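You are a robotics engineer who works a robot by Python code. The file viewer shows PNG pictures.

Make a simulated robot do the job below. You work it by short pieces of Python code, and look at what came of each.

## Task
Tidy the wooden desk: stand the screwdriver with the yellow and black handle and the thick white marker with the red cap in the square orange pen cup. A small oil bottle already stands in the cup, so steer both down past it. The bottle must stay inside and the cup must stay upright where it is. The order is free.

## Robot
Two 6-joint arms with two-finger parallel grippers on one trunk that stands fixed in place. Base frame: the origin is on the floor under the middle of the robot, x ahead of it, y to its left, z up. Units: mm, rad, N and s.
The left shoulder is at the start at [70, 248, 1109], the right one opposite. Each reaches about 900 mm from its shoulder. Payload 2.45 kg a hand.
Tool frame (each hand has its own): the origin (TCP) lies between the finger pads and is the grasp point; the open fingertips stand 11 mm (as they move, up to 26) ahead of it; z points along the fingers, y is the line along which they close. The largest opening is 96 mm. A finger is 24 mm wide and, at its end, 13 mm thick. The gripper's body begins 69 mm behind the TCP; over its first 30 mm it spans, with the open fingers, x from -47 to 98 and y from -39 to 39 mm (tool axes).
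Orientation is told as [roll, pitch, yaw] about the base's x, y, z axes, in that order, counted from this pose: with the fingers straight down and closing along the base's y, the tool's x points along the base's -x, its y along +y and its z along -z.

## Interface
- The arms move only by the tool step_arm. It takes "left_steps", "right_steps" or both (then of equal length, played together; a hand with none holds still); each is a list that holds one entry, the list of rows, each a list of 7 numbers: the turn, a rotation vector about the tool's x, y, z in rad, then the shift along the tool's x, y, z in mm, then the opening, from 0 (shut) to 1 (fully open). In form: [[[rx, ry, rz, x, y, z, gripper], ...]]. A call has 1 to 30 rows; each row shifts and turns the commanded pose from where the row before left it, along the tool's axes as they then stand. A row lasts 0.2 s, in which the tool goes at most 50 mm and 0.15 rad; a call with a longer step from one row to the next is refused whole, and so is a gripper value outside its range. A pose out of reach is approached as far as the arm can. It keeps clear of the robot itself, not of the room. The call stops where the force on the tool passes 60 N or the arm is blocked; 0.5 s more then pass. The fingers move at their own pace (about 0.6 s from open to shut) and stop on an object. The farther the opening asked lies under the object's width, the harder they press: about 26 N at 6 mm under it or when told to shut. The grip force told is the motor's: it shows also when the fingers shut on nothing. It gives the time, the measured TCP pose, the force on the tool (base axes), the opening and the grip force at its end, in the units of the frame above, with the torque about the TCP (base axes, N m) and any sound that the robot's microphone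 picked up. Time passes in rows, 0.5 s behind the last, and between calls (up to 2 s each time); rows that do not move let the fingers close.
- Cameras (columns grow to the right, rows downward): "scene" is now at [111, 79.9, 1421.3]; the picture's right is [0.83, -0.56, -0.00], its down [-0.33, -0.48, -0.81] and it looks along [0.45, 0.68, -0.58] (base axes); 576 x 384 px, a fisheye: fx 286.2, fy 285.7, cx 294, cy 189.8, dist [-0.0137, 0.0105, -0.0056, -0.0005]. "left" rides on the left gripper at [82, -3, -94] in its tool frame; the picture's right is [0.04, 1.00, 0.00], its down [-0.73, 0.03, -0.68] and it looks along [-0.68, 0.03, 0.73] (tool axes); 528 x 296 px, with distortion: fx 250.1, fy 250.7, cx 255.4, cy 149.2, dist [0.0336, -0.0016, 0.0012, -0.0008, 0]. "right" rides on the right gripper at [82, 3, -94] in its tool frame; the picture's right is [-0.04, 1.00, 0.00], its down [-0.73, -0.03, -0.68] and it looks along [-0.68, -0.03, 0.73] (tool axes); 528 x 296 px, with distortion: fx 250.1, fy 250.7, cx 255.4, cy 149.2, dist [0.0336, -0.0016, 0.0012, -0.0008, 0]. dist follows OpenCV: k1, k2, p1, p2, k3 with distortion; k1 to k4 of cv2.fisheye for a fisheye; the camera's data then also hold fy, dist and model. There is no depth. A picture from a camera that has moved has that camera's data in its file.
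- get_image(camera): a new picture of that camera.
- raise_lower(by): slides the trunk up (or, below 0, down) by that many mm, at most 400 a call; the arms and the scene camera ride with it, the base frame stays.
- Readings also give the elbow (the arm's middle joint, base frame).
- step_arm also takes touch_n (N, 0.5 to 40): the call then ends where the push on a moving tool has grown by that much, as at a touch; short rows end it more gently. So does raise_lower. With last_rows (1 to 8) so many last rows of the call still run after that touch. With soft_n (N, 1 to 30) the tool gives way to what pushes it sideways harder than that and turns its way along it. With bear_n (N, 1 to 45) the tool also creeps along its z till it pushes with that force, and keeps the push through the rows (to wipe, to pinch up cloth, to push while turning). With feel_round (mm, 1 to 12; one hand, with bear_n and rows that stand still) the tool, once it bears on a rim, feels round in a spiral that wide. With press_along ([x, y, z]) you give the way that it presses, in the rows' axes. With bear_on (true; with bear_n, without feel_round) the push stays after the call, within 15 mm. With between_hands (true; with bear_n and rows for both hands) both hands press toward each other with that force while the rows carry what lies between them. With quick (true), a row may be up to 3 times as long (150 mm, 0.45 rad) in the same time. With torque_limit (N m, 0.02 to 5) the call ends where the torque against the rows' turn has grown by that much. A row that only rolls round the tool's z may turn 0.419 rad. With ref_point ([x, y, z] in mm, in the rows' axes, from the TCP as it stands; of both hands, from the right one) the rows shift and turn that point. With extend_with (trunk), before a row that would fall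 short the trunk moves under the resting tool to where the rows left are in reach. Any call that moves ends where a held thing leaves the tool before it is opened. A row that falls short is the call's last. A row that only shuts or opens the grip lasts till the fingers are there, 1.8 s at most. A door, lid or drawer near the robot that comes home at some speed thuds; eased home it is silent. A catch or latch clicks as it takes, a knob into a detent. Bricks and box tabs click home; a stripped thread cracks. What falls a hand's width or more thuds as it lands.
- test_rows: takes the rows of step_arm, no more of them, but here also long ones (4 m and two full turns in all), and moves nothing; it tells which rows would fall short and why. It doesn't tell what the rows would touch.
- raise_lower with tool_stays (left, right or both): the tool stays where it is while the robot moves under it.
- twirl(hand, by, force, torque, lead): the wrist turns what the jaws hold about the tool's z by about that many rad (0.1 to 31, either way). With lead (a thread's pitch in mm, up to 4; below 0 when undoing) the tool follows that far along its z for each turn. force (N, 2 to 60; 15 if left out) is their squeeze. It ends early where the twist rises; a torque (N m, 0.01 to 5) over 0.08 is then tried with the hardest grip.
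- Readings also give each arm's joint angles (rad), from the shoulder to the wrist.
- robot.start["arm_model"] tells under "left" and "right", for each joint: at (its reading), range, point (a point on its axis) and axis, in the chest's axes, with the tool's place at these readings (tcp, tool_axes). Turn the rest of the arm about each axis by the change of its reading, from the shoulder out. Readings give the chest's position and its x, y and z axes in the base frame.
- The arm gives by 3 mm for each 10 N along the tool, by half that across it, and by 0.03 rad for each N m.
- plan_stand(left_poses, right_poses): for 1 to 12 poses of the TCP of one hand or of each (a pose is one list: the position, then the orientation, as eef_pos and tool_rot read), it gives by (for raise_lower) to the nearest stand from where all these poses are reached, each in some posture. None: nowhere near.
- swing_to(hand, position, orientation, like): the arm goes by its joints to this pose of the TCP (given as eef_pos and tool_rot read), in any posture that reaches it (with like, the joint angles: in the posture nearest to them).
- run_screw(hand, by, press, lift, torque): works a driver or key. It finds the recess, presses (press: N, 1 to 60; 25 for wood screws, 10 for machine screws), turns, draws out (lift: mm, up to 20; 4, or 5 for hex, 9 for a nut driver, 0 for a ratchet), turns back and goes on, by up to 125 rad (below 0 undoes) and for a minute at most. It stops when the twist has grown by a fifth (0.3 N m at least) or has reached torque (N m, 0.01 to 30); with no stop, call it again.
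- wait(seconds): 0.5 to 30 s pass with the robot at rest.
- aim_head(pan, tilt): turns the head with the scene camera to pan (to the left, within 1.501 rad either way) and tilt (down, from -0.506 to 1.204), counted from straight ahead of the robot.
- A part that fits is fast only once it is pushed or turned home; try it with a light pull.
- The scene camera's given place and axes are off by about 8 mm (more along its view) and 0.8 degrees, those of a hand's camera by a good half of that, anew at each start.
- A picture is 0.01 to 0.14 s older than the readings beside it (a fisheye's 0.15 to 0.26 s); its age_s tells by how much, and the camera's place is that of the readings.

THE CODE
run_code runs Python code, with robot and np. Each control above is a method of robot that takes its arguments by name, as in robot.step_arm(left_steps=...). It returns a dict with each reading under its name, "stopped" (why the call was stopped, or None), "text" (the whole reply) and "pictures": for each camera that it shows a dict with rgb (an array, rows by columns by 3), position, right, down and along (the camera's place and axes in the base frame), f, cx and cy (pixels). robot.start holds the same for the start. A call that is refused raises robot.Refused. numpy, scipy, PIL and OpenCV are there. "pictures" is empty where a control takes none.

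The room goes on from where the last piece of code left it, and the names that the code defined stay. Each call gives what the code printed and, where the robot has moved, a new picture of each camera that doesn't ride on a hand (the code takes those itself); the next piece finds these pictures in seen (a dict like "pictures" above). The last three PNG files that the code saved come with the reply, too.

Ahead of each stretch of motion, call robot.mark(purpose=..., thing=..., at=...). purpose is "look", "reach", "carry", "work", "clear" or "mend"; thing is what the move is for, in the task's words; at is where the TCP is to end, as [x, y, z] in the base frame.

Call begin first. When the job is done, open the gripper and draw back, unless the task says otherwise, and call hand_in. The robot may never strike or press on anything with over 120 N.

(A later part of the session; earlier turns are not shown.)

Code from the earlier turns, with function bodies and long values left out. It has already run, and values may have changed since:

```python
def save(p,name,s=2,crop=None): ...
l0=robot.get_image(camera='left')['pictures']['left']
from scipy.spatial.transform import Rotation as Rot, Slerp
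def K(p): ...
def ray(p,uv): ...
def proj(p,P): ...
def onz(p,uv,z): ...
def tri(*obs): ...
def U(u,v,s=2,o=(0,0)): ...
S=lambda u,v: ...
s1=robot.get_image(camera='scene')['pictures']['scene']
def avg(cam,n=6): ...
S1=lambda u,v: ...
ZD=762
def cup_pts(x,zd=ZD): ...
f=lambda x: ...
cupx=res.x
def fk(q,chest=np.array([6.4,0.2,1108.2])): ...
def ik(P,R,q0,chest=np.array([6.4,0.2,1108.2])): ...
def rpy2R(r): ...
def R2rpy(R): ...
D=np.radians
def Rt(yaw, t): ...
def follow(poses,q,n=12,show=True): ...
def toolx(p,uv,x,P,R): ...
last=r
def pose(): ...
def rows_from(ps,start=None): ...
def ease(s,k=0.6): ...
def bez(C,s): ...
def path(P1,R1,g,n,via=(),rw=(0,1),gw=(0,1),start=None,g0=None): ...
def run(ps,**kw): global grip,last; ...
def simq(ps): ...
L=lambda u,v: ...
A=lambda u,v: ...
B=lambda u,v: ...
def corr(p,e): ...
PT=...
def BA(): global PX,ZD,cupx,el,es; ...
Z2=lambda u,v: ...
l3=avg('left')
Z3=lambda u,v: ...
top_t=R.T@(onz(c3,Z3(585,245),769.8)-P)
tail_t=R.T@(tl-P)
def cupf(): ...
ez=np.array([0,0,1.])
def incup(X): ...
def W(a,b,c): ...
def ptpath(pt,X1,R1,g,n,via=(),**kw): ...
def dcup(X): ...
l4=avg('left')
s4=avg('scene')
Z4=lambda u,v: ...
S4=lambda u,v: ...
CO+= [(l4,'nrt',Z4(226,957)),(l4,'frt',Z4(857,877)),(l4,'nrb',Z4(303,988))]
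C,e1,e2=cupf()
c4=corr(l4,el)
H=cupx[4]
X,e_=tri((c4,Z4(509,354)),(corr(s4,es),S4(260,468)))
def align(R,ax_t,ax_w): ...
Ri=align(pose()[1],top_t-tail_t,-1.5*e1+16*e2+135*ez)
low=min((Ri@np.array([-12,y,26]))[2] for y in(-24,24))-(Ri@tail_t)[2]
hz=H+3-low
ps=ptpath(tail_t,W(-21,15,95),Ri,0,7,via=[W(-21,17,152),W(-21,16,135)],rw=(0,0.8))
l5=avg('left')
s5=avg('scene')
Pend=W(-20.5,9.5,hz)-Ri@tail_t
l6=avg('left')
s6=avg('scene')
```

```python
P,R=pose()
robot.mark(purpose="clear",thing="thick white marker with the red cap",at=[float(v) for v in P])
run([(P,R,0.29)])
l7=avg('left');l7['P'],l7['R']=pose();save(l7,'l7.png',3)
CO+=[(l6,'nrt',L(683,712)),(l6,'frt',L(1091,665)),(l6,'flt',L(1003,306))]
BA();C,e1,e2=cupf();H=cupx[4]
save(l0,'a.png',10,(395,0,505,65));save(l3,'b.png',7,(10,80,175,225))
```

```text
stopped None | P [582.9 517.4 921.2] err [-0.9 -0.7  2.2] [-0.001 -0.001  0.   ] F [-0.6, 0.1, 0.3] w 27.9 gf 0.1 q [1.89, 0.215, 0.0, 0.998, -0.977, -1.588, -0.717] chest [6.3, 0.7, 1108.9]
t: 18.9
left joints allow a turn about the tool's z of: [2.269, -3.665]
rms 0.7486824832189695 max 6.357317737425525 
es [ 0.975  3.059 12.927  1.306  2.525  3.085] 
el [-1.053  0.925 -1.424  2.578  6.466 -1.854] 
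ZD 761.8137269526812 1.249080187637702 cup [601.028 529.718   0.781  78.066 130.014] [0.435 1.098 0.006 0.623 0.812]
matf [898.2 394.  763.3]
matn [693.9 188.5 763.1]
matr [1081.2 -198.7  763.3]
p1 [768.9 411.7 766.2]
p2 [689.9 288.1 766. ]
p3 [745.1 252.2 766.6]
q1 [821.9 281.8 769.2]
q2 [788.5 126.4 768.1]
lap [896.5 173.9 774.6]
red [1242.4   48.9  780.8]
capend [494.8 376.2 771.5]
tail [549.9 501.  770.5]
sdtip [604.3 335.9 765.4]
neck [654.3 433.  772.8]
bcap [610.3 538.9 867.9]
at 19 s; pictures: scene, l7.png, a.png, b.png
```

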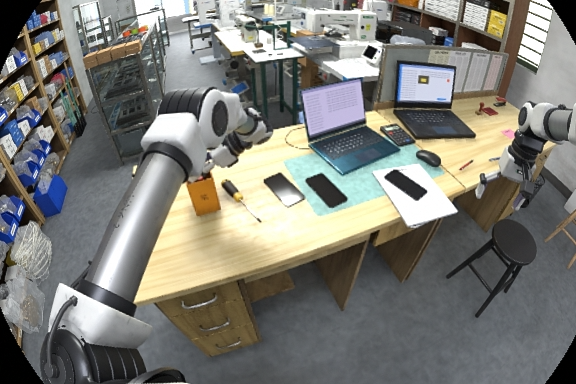

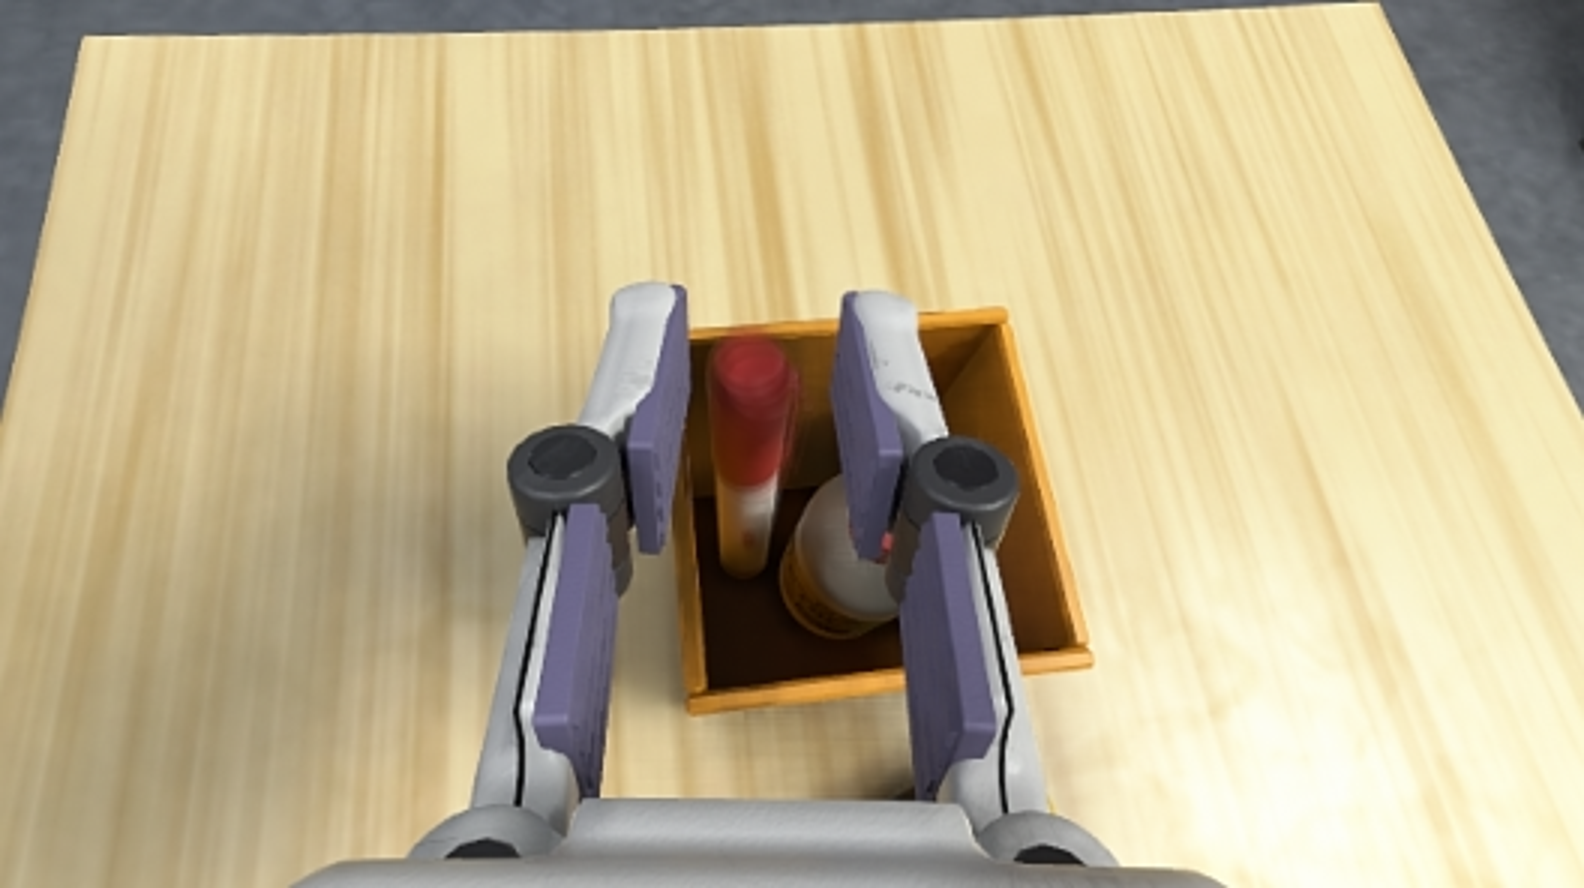

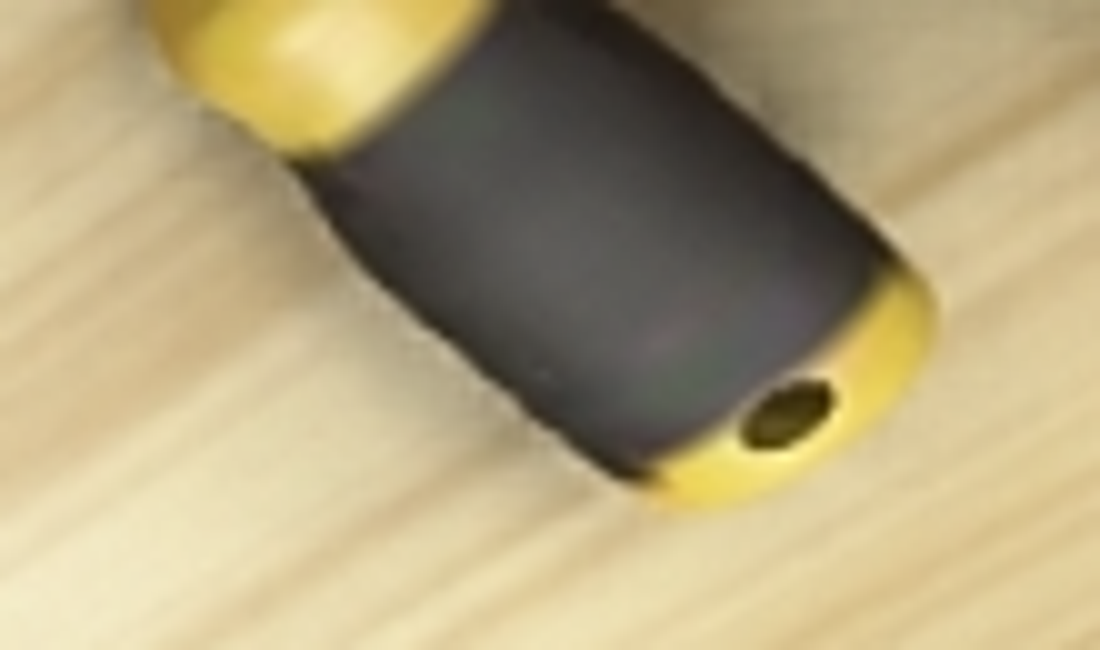

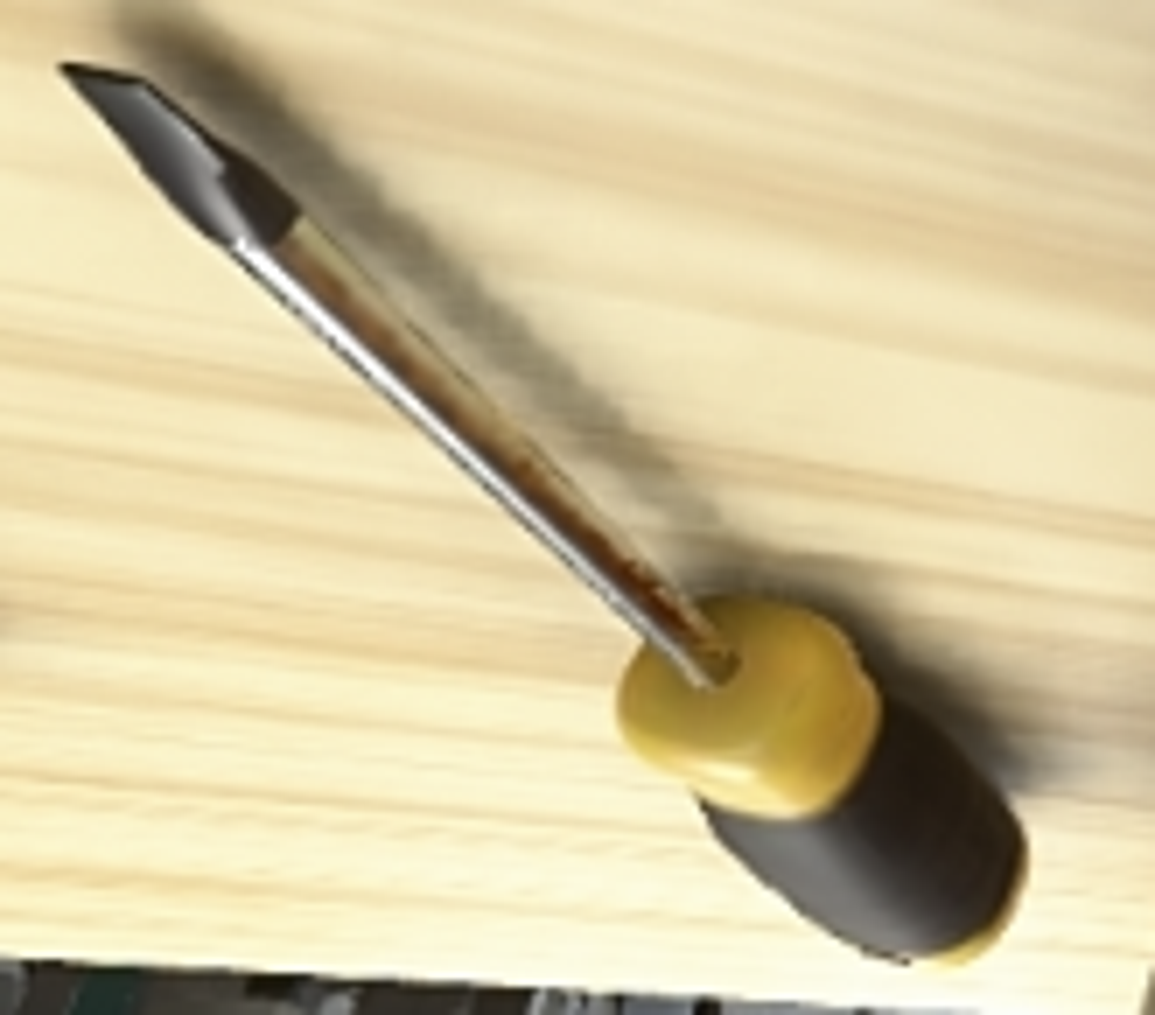

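```python
l7=avg('left');l7['P'],l7['R']=pose();save(l7,'l7.png',6,(160,85,380,250))
Za=lambda u,v:U(u,v,10,(395,0));Zb=lambda u,v:U(u,v,7,(10,80))
c0=corr(l0,el);c3=corr(l3,el)
hole=tri((c0,Za(787,415)),(corr(s1,es),S1(542,241)));print('hole',hole)
tip=PX['sdtip'];nk=PX['neck'];ax=(nk-tip)/np.linalg.norm(nk-tip);print(ax,np.linalg.norm(nk-tip),np.degrees(np.arctan2(ax[1],ax[0])))
def sil(p,uv):
    o,d=ray(p,uv);n=np.cross(ax,d);n/=np.linalg.norm(n);s=np.linalg.lstsq(np.stack([ax,-d,n],1),o-tip,rcond=None)[0];return s[[0,2]].round(1)
for uv in [(150,0),(190,85),(285,160),(360,268),(480,375),(620,485),(700,512),(850,455),(938,320),(900,255),(800,163),(700,68),(605,0)]: print('l0',uv,sil(c0,Za(*uv)))
for uv in [(622,735),(850,640),(697,797),(882,700),(730,845),(960,750),(850,945),(1020,835)]: print('l3',uv,sil(c3,Zb(*uv)))
for s in (0,110,130,140,150,160,170,190,220): print(s,(tip+s*ax).round(1),incup(tip+s*ax).round(1))
print(incup(onz(c0,L(1584,20),ZD)),incup(onz(c0,L(1532,1),ZD)))
```

```text
hole (array([697.36 , 509.296, 793.53 ]), [0.4, 0.4])
[0.457 0.887 0.068] 109.43012411352645 62.7302391007895
l0 (150, 0) [106.2  -9.6]
l0 (190, 85) [117.5 -13.1]
l0 (285, 160) [133.5 -12.9]
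l0 (360, 268) [151.4 -16.1]
l0 (480, 375) [174.5 -16.9]
l0 (620, 485) [201.1 -16.8]
l0 (700, 512) [212.5 -14. ]
l0 (850, 455) [220.3  -1.2]
l0 (938, 320) [211.9  12.7]
l0 (900, 255) [200.8  14.7]
l0 (800, 163) [181.6  15. ]
l0 (700, 68) [162.7  15.4]
l0 (605, 0) [147.6  14.5]
l3 (622, 735) [109.  -12.7]
l3 (850, 640) [123.9  14. ]
l3 (697, 797) [131.9 -12.8]
l3 (882, 700) [143.1  12.3]
l3 (730, 845) [147.3 -14.8]
l3 (960, 750) [170.3  16.3]
l3 (850, 945) [200.1 -15.4]
l3 (1020, 835) [212.7  15.5]
0 [604.3 335.9 765.4] [-134.1 -139.9    3.6]
110 [654.6 433.5 772.9] [ -29.8 -106.    11.1]
130 [663.7 451.2 774.2] [-10.8 -99.9  12.4]
140 [668.3 460.1 774.9] [ -1.3 -96.8  13.1]
150 [672.8 469.  775.6] [  8.2 -93.7  13.8]
160 [677.4 477.8 776.3] [ 17.7 -90.6  14.4]
170 [682.  486.7 776.9] [ 27.2 -87.6  15.1]
190 [691.1 504.4 778.3] [ 46.2 -81.4  16.5]
220 [704.8 531.  780.3] [ 74.6 -72.2  18.5]
[ 77.232 -15.711   0.   ] [ 55.478 -29.156   0.   ]
at 20 s; pictures: l7.png
```

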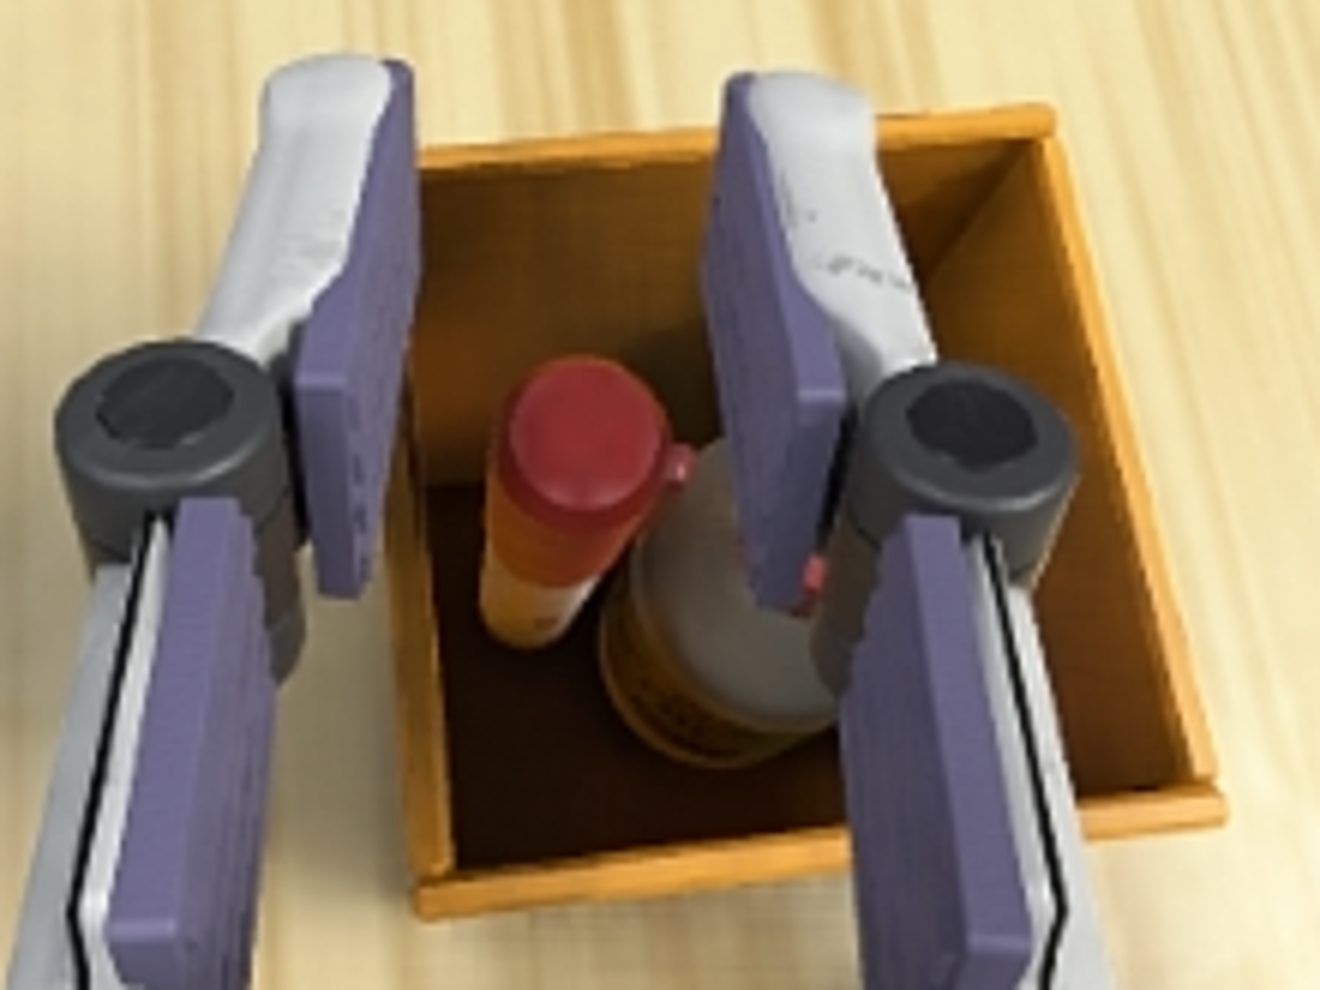

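```python
def gpts(g):
    w=max(g*96,20)/2;pts=[]
    for sy in(-1,1):
        for x in(-13,0,13):
            for y,z in[(w,25),(w+13,24),(w,10),(w+14,5),(w,-10),(w+18,-12),(w+22,-20),(w+20,-45),(w,-45)]:pts.append((x,sy*y,z))
        for x in np.linspace(-47,98,12):
            for y,z in[(39,-69),(0,-69),(39,-85),(39,-99),(46,-115),(46,-140)]:pts.append((x,sy*y,z))
    return np.array(pts,float)
def dmark(X):
    a=incup(X);return np.hypot(max(np.hypot(a[0]+19,a[1]-10)-11,0),max(a[2]-142,0))
def clear(ps,fn=dcup): return np.round([min(fn(p_+R_@x) for x in gpts(g)) for p_,R_,g in ps])
ysd=np.degrees(np.arctan2(ax[1],ax[0]))
Rs=Rot.from_rotvec(ax*D(6)).as_matrix()@Rt(ysd-180,11);print(Rs[:,2]@e2,Rs)
Gs=tip+163*ax;Ps=Gs-14.5*Rs[:,2]
print('lowest',min((Ps+Rs@[x,y,23])[2] for x in(-12,12) for y in(-30,30))-ZD,Ps)
Pq=Ps-95*Rs[:,2];P,R=pose()
ps=path(Pq,Rs,0.45,18,via=[P+[0,0,70],Pq-110*Rs[:,2]],rw=(0.05,0.85),gw=(0.1,0.6))
print(clear(ps),clear(ps,dmark));print(clear(path(Ps,Rs,0.45,8,start=(Pq,Rs),g0=0.45)))
simq(ps);print(max(np.linalg.norm(w[:3]) for w in rows_from(ps)[0]),robot.test_rows(left_steps=rows_from(ps))['text'])
l7=avg('left');l7['P'],l7['R']=pose();save(l7,'l7.png',4,(160,85,380,250))
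```

```text
0.03709991901851383 [[ 0.426  0.887 -0.177]
 [ 0.885 -0.449 -0.124]
 [-0.189 -0.104 -0.976]]
lowest 0.9490805654804717 [681.359 482.271 790.62 ]
[11. 18. 25. 31. 36. 40. 43. 46. 49. 52. 48. 39. 29. 19. 15. 17. 17. 16.] [ 5.  8. 14. 21. 29. 35. 41. 48. 52. 55. 59. 62. 65. 68. 71. 72. 71. 69.]
[13. 10.  9.  8.  8.  7.  7.  7.]
[583. 517. 927.] [ 1.88  0.21  0.    0.97 -0.97 -1.6  -0.74] dq 0.03 e 0.0 wr [ 691.  371. 1025.]
[585. 517. 934.] [ 1.92  0.22  0.    1.   -0.97 -1.56 -0.78] dq 0.04 e 0.0 wr [ 687.  373. 1040.]
[587. 517. 942.] [ 1.97  0.23  0.    1.04 -0.95 -1.52 -0.85] dq 0.06 e 0.0 wr [ 684.  375. 1058.]
[593. 517. 950.] [ 2.01  0.24  0.    1.06 -0.93 -1.47 -0.94] dq 0.09 e 0.0 wr [ 680.  380. 1078.]
[600. 516. 957.] [ 2.05  0.25  0.    1.07 -0.89 -1.42 -1.05] dq 0.11 e 0.0 wr [ 679.  387. 1098.]
[610. 515. 963.] [ 2.07  0.27  0.    1.05 -0.83 -1.38 -1.19] dq 0.14 e 0.0 wr [ 679.  397. 1118.]
[621. 514. 968.] [ 2.09  0.29  0.    1.01 -0.76 -1.35 -1.35] dq 0.16 e 0.0 wr [ 682.  409. 1135.]
[634. 512. 970.] [ 2.08  0.3   0.    0.94 -0.67 -1.34 -1.52] dq 0.17 e 0.0 wr [ 687.  424. 1149.]
[648. 511. 969.] [ 2.05  0.32  0.    0.84 -0.56 -1.36 -1.7 ] dq 0.18 e 0.0 wr [ 694.  440. 1157.]
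[661. 509. 965.] [ 1.99  0.33  0.    0.71 -0.44 -1.41 -1.88] dq 0.18 e 0.0 wr [ 702.  457. 1161.]
[673. 507. 959.] [ 1.9   0.35  0.    0.52 -0.32 -1.49 -2.05] dq 0.19 e 0.0 wr [ 711.  474. 1160.]
[683. 505. 951.] [ 1.73  0.36  0.    0.18 -0.18 -1.67 -2.21] dq 0.34 e 2.3 wr [ 716.  488. 1154.]
[691. 503. 940.] [ 1.71  0.37  0.    0.18 -0.11 -1.65 -2.29] dq 0.08 e 10.1 wr [ 713.  498. 1144.]
[697. 500. 928.] [ 1.7   0.38  0.    0.18 -0.05 -1.63 -2.35] dq 0.07 e 16.2 wr [ 711.  506. 1132.]
[699. 498. 915.] [ 1.68  0.39  0.    0.18 -0.   -1.62 -2.4 ] dq 0.05 e 20.3 wr [ 709.  511. 1120.]
[700. 497. 903.] [ 1.66  0.39  0.    0.18  0.02 -1.61 -2.42] dq 0.02 e 21.0 wr [ 709.  511. 1107.]
[699. 495. 892.] [ 1.64  0.39  0.    0.18  0.02 -1.59 -2.42] dq 0.02 e 20.2 wr [ 709.  510. 1097.]
[698. 494. 883.] [ 1.63  0.39  0.    0.18  0.03 -1.58 -2.42] dq 0.01 e 19.3 wr [ 709.  509. 1088.]
0.1450559757289722 left hand would fall short: row 13, 14, 15 (row 13: the arm is stretched; short by 13.0 mm and 0.087 rad; no clear posture reaches the last pose from here; it does with the tool turned by [0.471, -0.244, -0.052] rad about the base axes; with extend_with the robot looks for a place from which the rows are in reach)
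at 20 s; pictures: scene, l7.png
```

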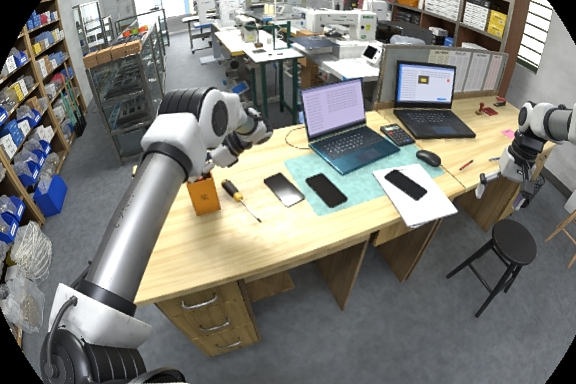

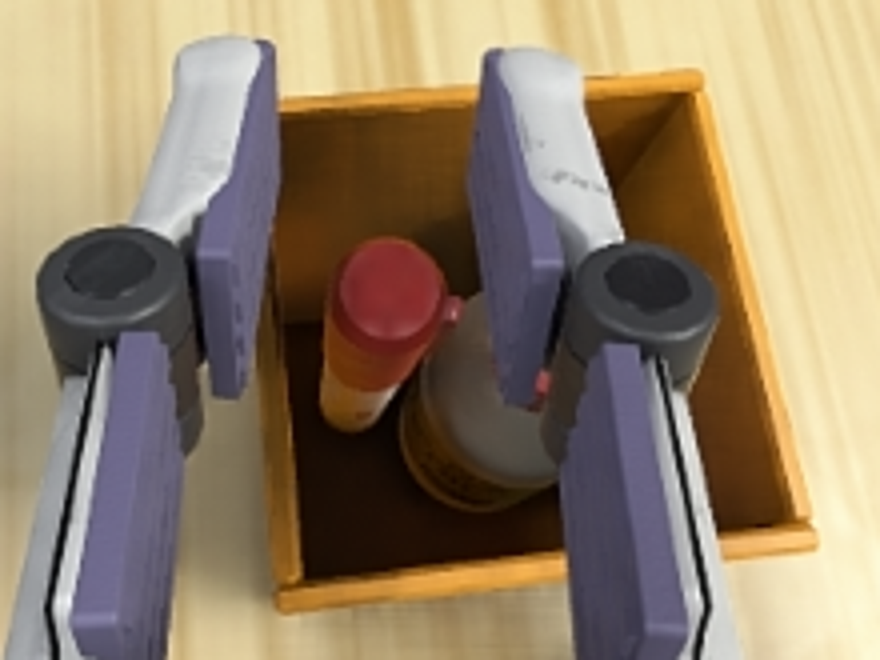

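```python
for s_,t_,ln in [(160,3,5),(160,5,5),(160,7,4),(158,5,4),(158,7,5)]:
    Rs=Rot.from_rotvec(ax*D(ln)).as_matrix()@Rt(ysd-180,t_);Ps=tip+s_*ax-14*Rs[:,2]
    q,e=ik(Ps,Rs,[1.65,.4,0,.52,.08,-1.26,-2.49])
    print(s_,t_,ln,q.round(2),round(e,1),'low',round(min((Ps+Rs@[x,y,23.5])[2] for x in(-12,12) for y in(-30,30))-ZD,1),clear(path(Ps,Rs,0.45,6,start=(Ps-95*Rs[:,2],Rs),g0=0.45)))
Rs=Rot.from_rotvec(ax*D(5)).as_matrix()@Rt(ysd-180,4);Ps=tip+160*ax-14*Rs[:,2]
Pq=Ps-80*Rs[:,2];P,R=pose()
ps=path(Pq,Rs,0.45,18,via=[P+[0,0,70],Pq-120*Rs[:,2]],rw=(0.05,0.85),gw=(0.1,0.6))
print(clear(ps),clear(ps,dmark))
simq(ps);print(max(np.linalg.norm(w[:3]) for w in rows_from(ps)[0]),robot.test_rows(left_steps=rows_from(ps+path(Ps,Rs,0.45,6,start=(Pq,Rs),g0=0.45)))['text'])
```

```text
160 3 5 [ 1.65  0.36  0.    0.54 -0.06 -1.21 -2.37] 0.0 low 1.8 [15. 13. 12. 10.  9.  8.]
160 5 5 [ 1.6   0.36  0.    0.42 -0.02 -1.3  -2.39] 0.0 low 1.4 [14. 12. 11. 10.  9.  8.]
160 7 4 [ 1.55  0.37  0.    0.33  0.04 -1.36 -2.42] 0.0 low 1.5 [10.  9.  8.  8.  7.  7.]
158 5 4 [ 1.64  0.37  0.    0.51 -0.02 -1.24 -2.4 ] 0.0 low 1.7 [12. 11. 10.  9.  9.  8.]
158 7 5 [ 1.53  0.36  0.    0.28  0.03 -1.4  -2.41] 0.0 low 0.9 [13. 11. 10.  9.  9.  8.]
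[11. 18. 25. 31. 36. 40. 43. 45. 48. 47. 42. 35. 24. 15. 17. 19. 17. 13.] [ 5.  8. 14. 21. 29. 35. 40. 45. 49. 51. 52. 54. 58. 63. 67. 64. 63. 63.]
[583. 517. 927.] [ 1.88  0.21  0.    0.97 -0.97 -1.6  -0.74] dq 0.03 e 0.0 wr [ 691.  371. 1025.]
[584. 517. 934.] [ 1.92  0.22  0.    1.01 -0.97 -1.56 -0.78] dq 0.04 e 0.0 wr [ 687.  372. 1039.]
[587. 516. 942.] [ 1.97  0.22  0.    1.05 -0.96 -1.52 -0.84] dq 0.06 e 0.0 wr [ 682.  373. 1056.]
[591. 515. 950.] [ 2.02  0.23  0.    1.09 -0.94 -1.46 -0.91] dq 0.08 e 0.0 wr [ 678.  375. 1075.]
[598. 513. 957.] [ 2.06  0.24  0.    1.11 -0.91 -1.41 -1.01] dq 0.10 e 0.0 wr [ 675.  379. 1094.]
[606. 510. 963.] [ 2.09  0.25  0.    1.11 -0.87 -1.35 -1.13] dq 0.12 e 0.0 wr [ 673.  385. 1113.]
[617. 507. 967.] [ 2.11  0.27  0.    1.1  -0.81 -1.31 -1.27] dq 0.14 e 0.0 wr [ 673.  393. 1129.]
[628. 504. 968.] [ 2.12  0.28  0.    1.06 -0.74 -1.27 -1.43] dq 0.15 e 0.0 wr [ 675.  404. 1142.]
[640. 500. 966.] [ 2.11  0.3   0.    1.01 -0.65 -1.25 -1.59] dq 0.16 e 0.0 wr [ 679.  415. 1151.]
[652. 496. 962.] [ 2.09  0.31  0.    0.94 -0.55 -1.25 -1.75] dq 0.16 e 0.0 wr [ 685.  428. 1155.]
[663. 492. 955.] [ 2.05  0.33  0.    0.86 -0.45 -1.26 -1.91] dq 0.16 e 0.0 wr [ 691.  442. 1153.]
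[672. 489. 945.] [ 2.    0.34  0.    0.77 -0.35 -1.29 -2.06] dq 0.14 e 0.0 wr [ 697.  455. 1147.]
[679. 486. 933.] [ 1.94  0.35  0.    0.68 -0.25 -1.33 -2.18] dq 0.12 e 0.0 wr [ 703.  467. 1137.]
[685. 484. 919.] [ 1.88  0.36  0.    0.58 -0.18 -1.37 -2.28] dq 0.10 e 0.0 wr [ 707.  477. 1125.]
[687. 482. 905.] [ 1.82  0.36  0.    0.5  -0.11 -1.41 -2.35] dq 0.08 e 0.0 wr [ 710.  485. 1111.]
[689. 481. 891.] [ 1.78  0.36  0.    0.47 -0.09 -1.41 -2.37] dq 0.04 e 0.0 wr [ 711.  486. 1097.]
[688. 480. 879.] [ 1.76  0.36  0.    0.47 -0.08 -1.39 -2.37] dq 0.02 e 0.0 wr [ 711.  485. 1085.]
[688. 480. 870.] [ 1.75  0.36  0.    0.48 -0.08 -1.37 -2.37] dq 0.02 e 0.0 wr [ 710.  485. 1075.]
0.13849240632001705 every row is in reach
at 20 s; pictures: scene
```

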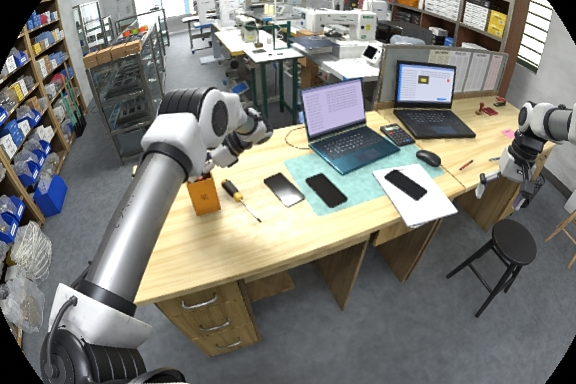

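```python
robot.mark(purpose="reach",thing="screwdriver with the yellow and black handle",at=[float(v) for v in Ps])
run(ps)
l8=avg('left');l8['P'],l8['R']=pose();save(l8,'l8.png',3)
s8=avg('scene');save(s8,'s8.png',7,(150,100,290,250))
```

```text
stopped None | P [688.8 481.  868.9] err [ 1.2  1.1 -0.8] [ 0.003  0.001 -0.001] F [0.8, 0.9, 1.1] w 43.1 gf 0.1 q [1.792, 0.367, 0.0, 0.557, -0.101, -1.328, -2.363] chest [6.4, 1.1, 1108.9]
t: 24.3
left joints allow a turn about the tool's z of: [0.524, -5.236]
at 24 s; pictures: scene, l8.png, s8.png
```

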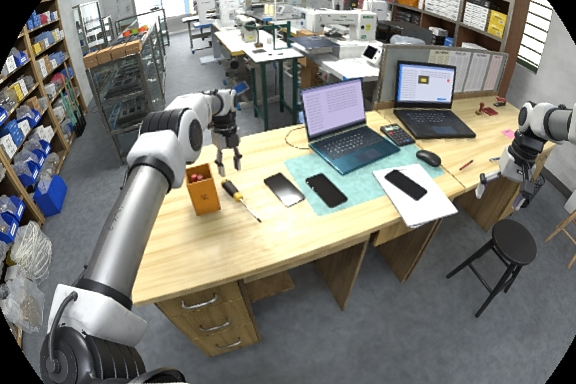

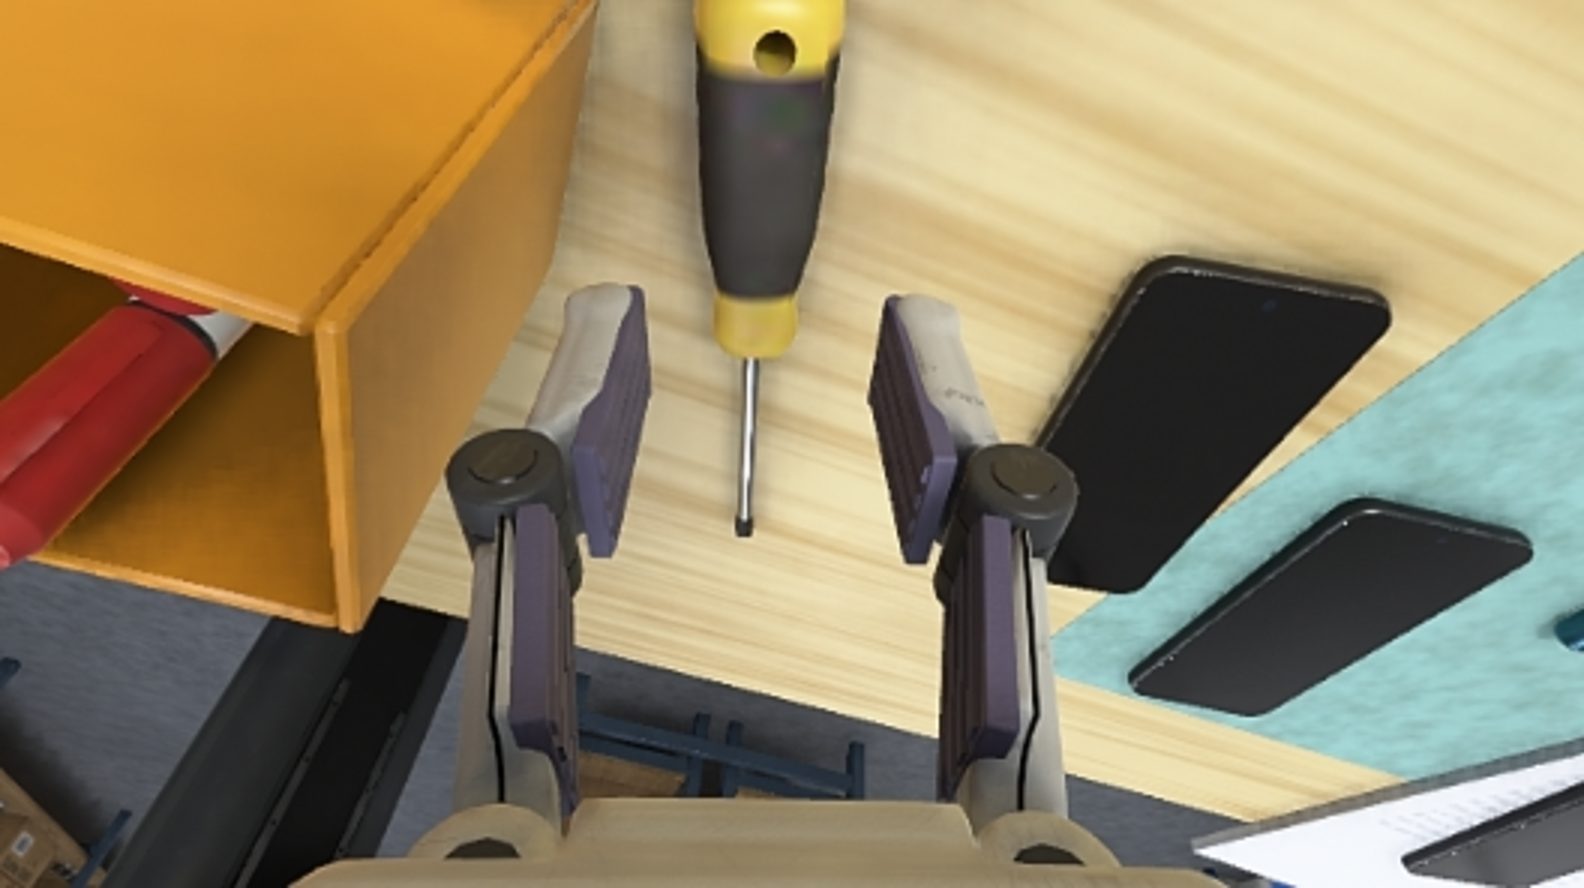

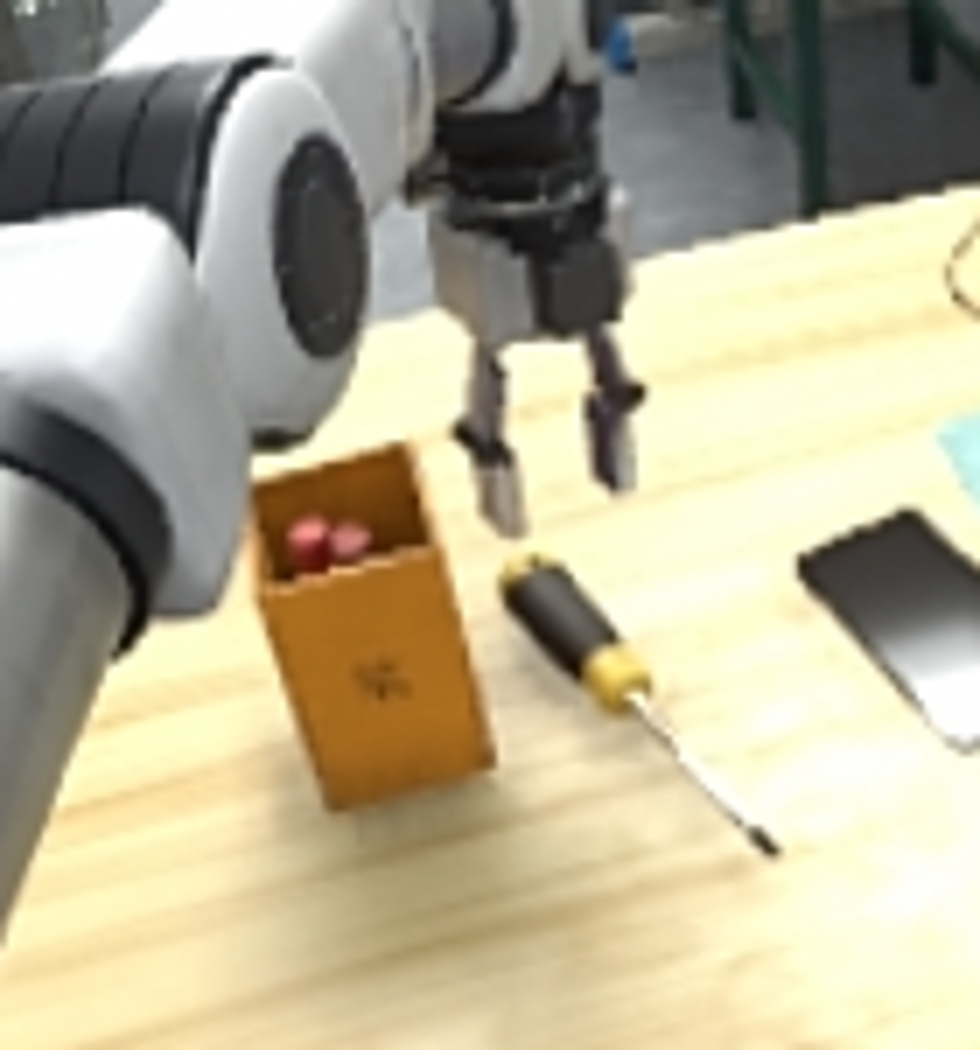

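```python
CO+=[(l8,'frt',L(334,326)),(l8,'nrt',L(355,633))]
PT['sdtip'][2].append((l8,L(743,536)))
PT['hole']=(31,10,[(l8,L(775,52)),(l0,Za(787,415)),(s1,S1(542,241))])
BA();C,e1,e2=cupf();H=cupx[4]
tip=PX['sdtip'];nk=PX['neck'];ax=(nk-tip)/np.linalg.norm(nk-tip);print(ax)
c8=corr(l8,el);P,R=pose()
for uv in [(694,30),(843,30),(697,130),(834,130),(701,200),(826,200),(708,260),(812,260),(715,335),(797,335)]: print(uv,sil(c8,L(*uv)))
for s in (0,110,160,200): print(s,R.T@(tip+s*ax-P))
for n in('frt','frb','nrt'):print(n,R.T@(cup_pts(cupx,ZD)[n]-P),Rs.T@(cup_pts(cupx,ZD)[n]-Ps))
print(Rs.T@(onz(c8,L(334,326),ZD+H)-Ps))
```

```text
rms 0.7779626488807201 max 6.855308482559899 
es [ 1.791  3.916 13.516  1.208  0.182  2.269] 
el [-1.184 -0.059 -1.118  2.57  10.607 -3.059] 
ZD 760.3554892509429 0.7720064907455462 cup [600.749 531.286   0.785  78.771 130.378] [0.36  0.453 0.005 0.417 0.678]
matf [897.8 396.  761.8]
matn [693.7 189.4 761.7]
matr [1081.9 -196.1  761.8]
p1 [768.1 412.9 765.1]
p2 [689.3 289.1 764.7]
p3 [744.8 253.4 765.2]
q1 [821.7 283.3 767.8]
q2 [788.5 127.6 766.7]
lap [896.6 175.4 773. ]
red [1243.9   51.3  778.6]
capend [494.5 376.7 770. ]
tail [549.2 502.1 769. ]
sdtip [601.6 335.5 766. ]
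neck [653.7 433.7 771.7]
bcap [610.5 540.9 865.6]
hole [696.  511.6 791.2]
[0.468 0.882 0.052]
(694, 30) [198.7  18.3]
(843, 30) [200.9 -14.5]
(697, 130) [176.3  17.9]
(834, 130) [178.7 -15.4]
(701, 200) [157.6  17.1]
(826, 200) [160.1 -15.7]
(708, 260) [138.8  15.3]
(812, 260) [141.2 -14.1]
(715, 335) [111.   13.1]
(797, 335) [113.3 -12.4]
0 [-161.832   -2.335  114.712]
110 [-52.632  -1.086 101.525]
160 [-2.996 -0.519 95.53 ]
200 [36.713 -0.065 90.735]
frt [ 28.886 -53.398 -19.098] [ 30.403 -52.693 -98.695]
frb [ 37.615 -41.706 110.46 ] [ 39.43  -41.356  30.875]
nrt [-45.707 -77.66  -11.883] [-44.147 -77.054 -91.37 ]
[ 30.388 -52.876 -98.678]
at 24 s; pictures: none, as the robot has not moved
```

```python
Ps=P+R@[0,-1.0,80]
run(path(Ps,R,0.45,7))
if last['stopped'] is None and np.linalg.norm(last['left_contact_force'])<4:
    P,R=pose();run([(P,R,0.0)])
l9=avg('left');l9['P'],l9['R']=pose();save(l9,'l9.png',3)
s9=avg('scene');save(s9,'s9.png',7,(150,100,290,250))
```

```text
stopped None | P [676.7 479.5 788.6] err [-2.4 -0.4 -0.9] [ 0.001 -0.    -0.   ] F [-0.5, 0.9, 0.3] w 43.1 gf 0.0 q [1.684, 0.367, 0.0, 0.597, -0.066, -1.187, -2.374] chest [6.6, 1.1, 1108.9]
t: 26.0
left joints allow a turn about the tool's z of: [0.524, -5.236]
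stopped None | P [676.5 479.1 789.6] err [-0.2 -0.4  1. ] [-0.001  0.002 -0.   ] F [0.2, 0.8, 0.8] w 32.1 gf 25.9 q [1.677, 0.367, 0.0, 0.581, -0.063, -1.197, -2.377] chest [6.5, 1.2, 1108.9]
t: 26.8
left joints allow a turn about the tool's z of: [0.524, -5.236]
at 27 s; pictures: scene, l9.png, s9.png
```

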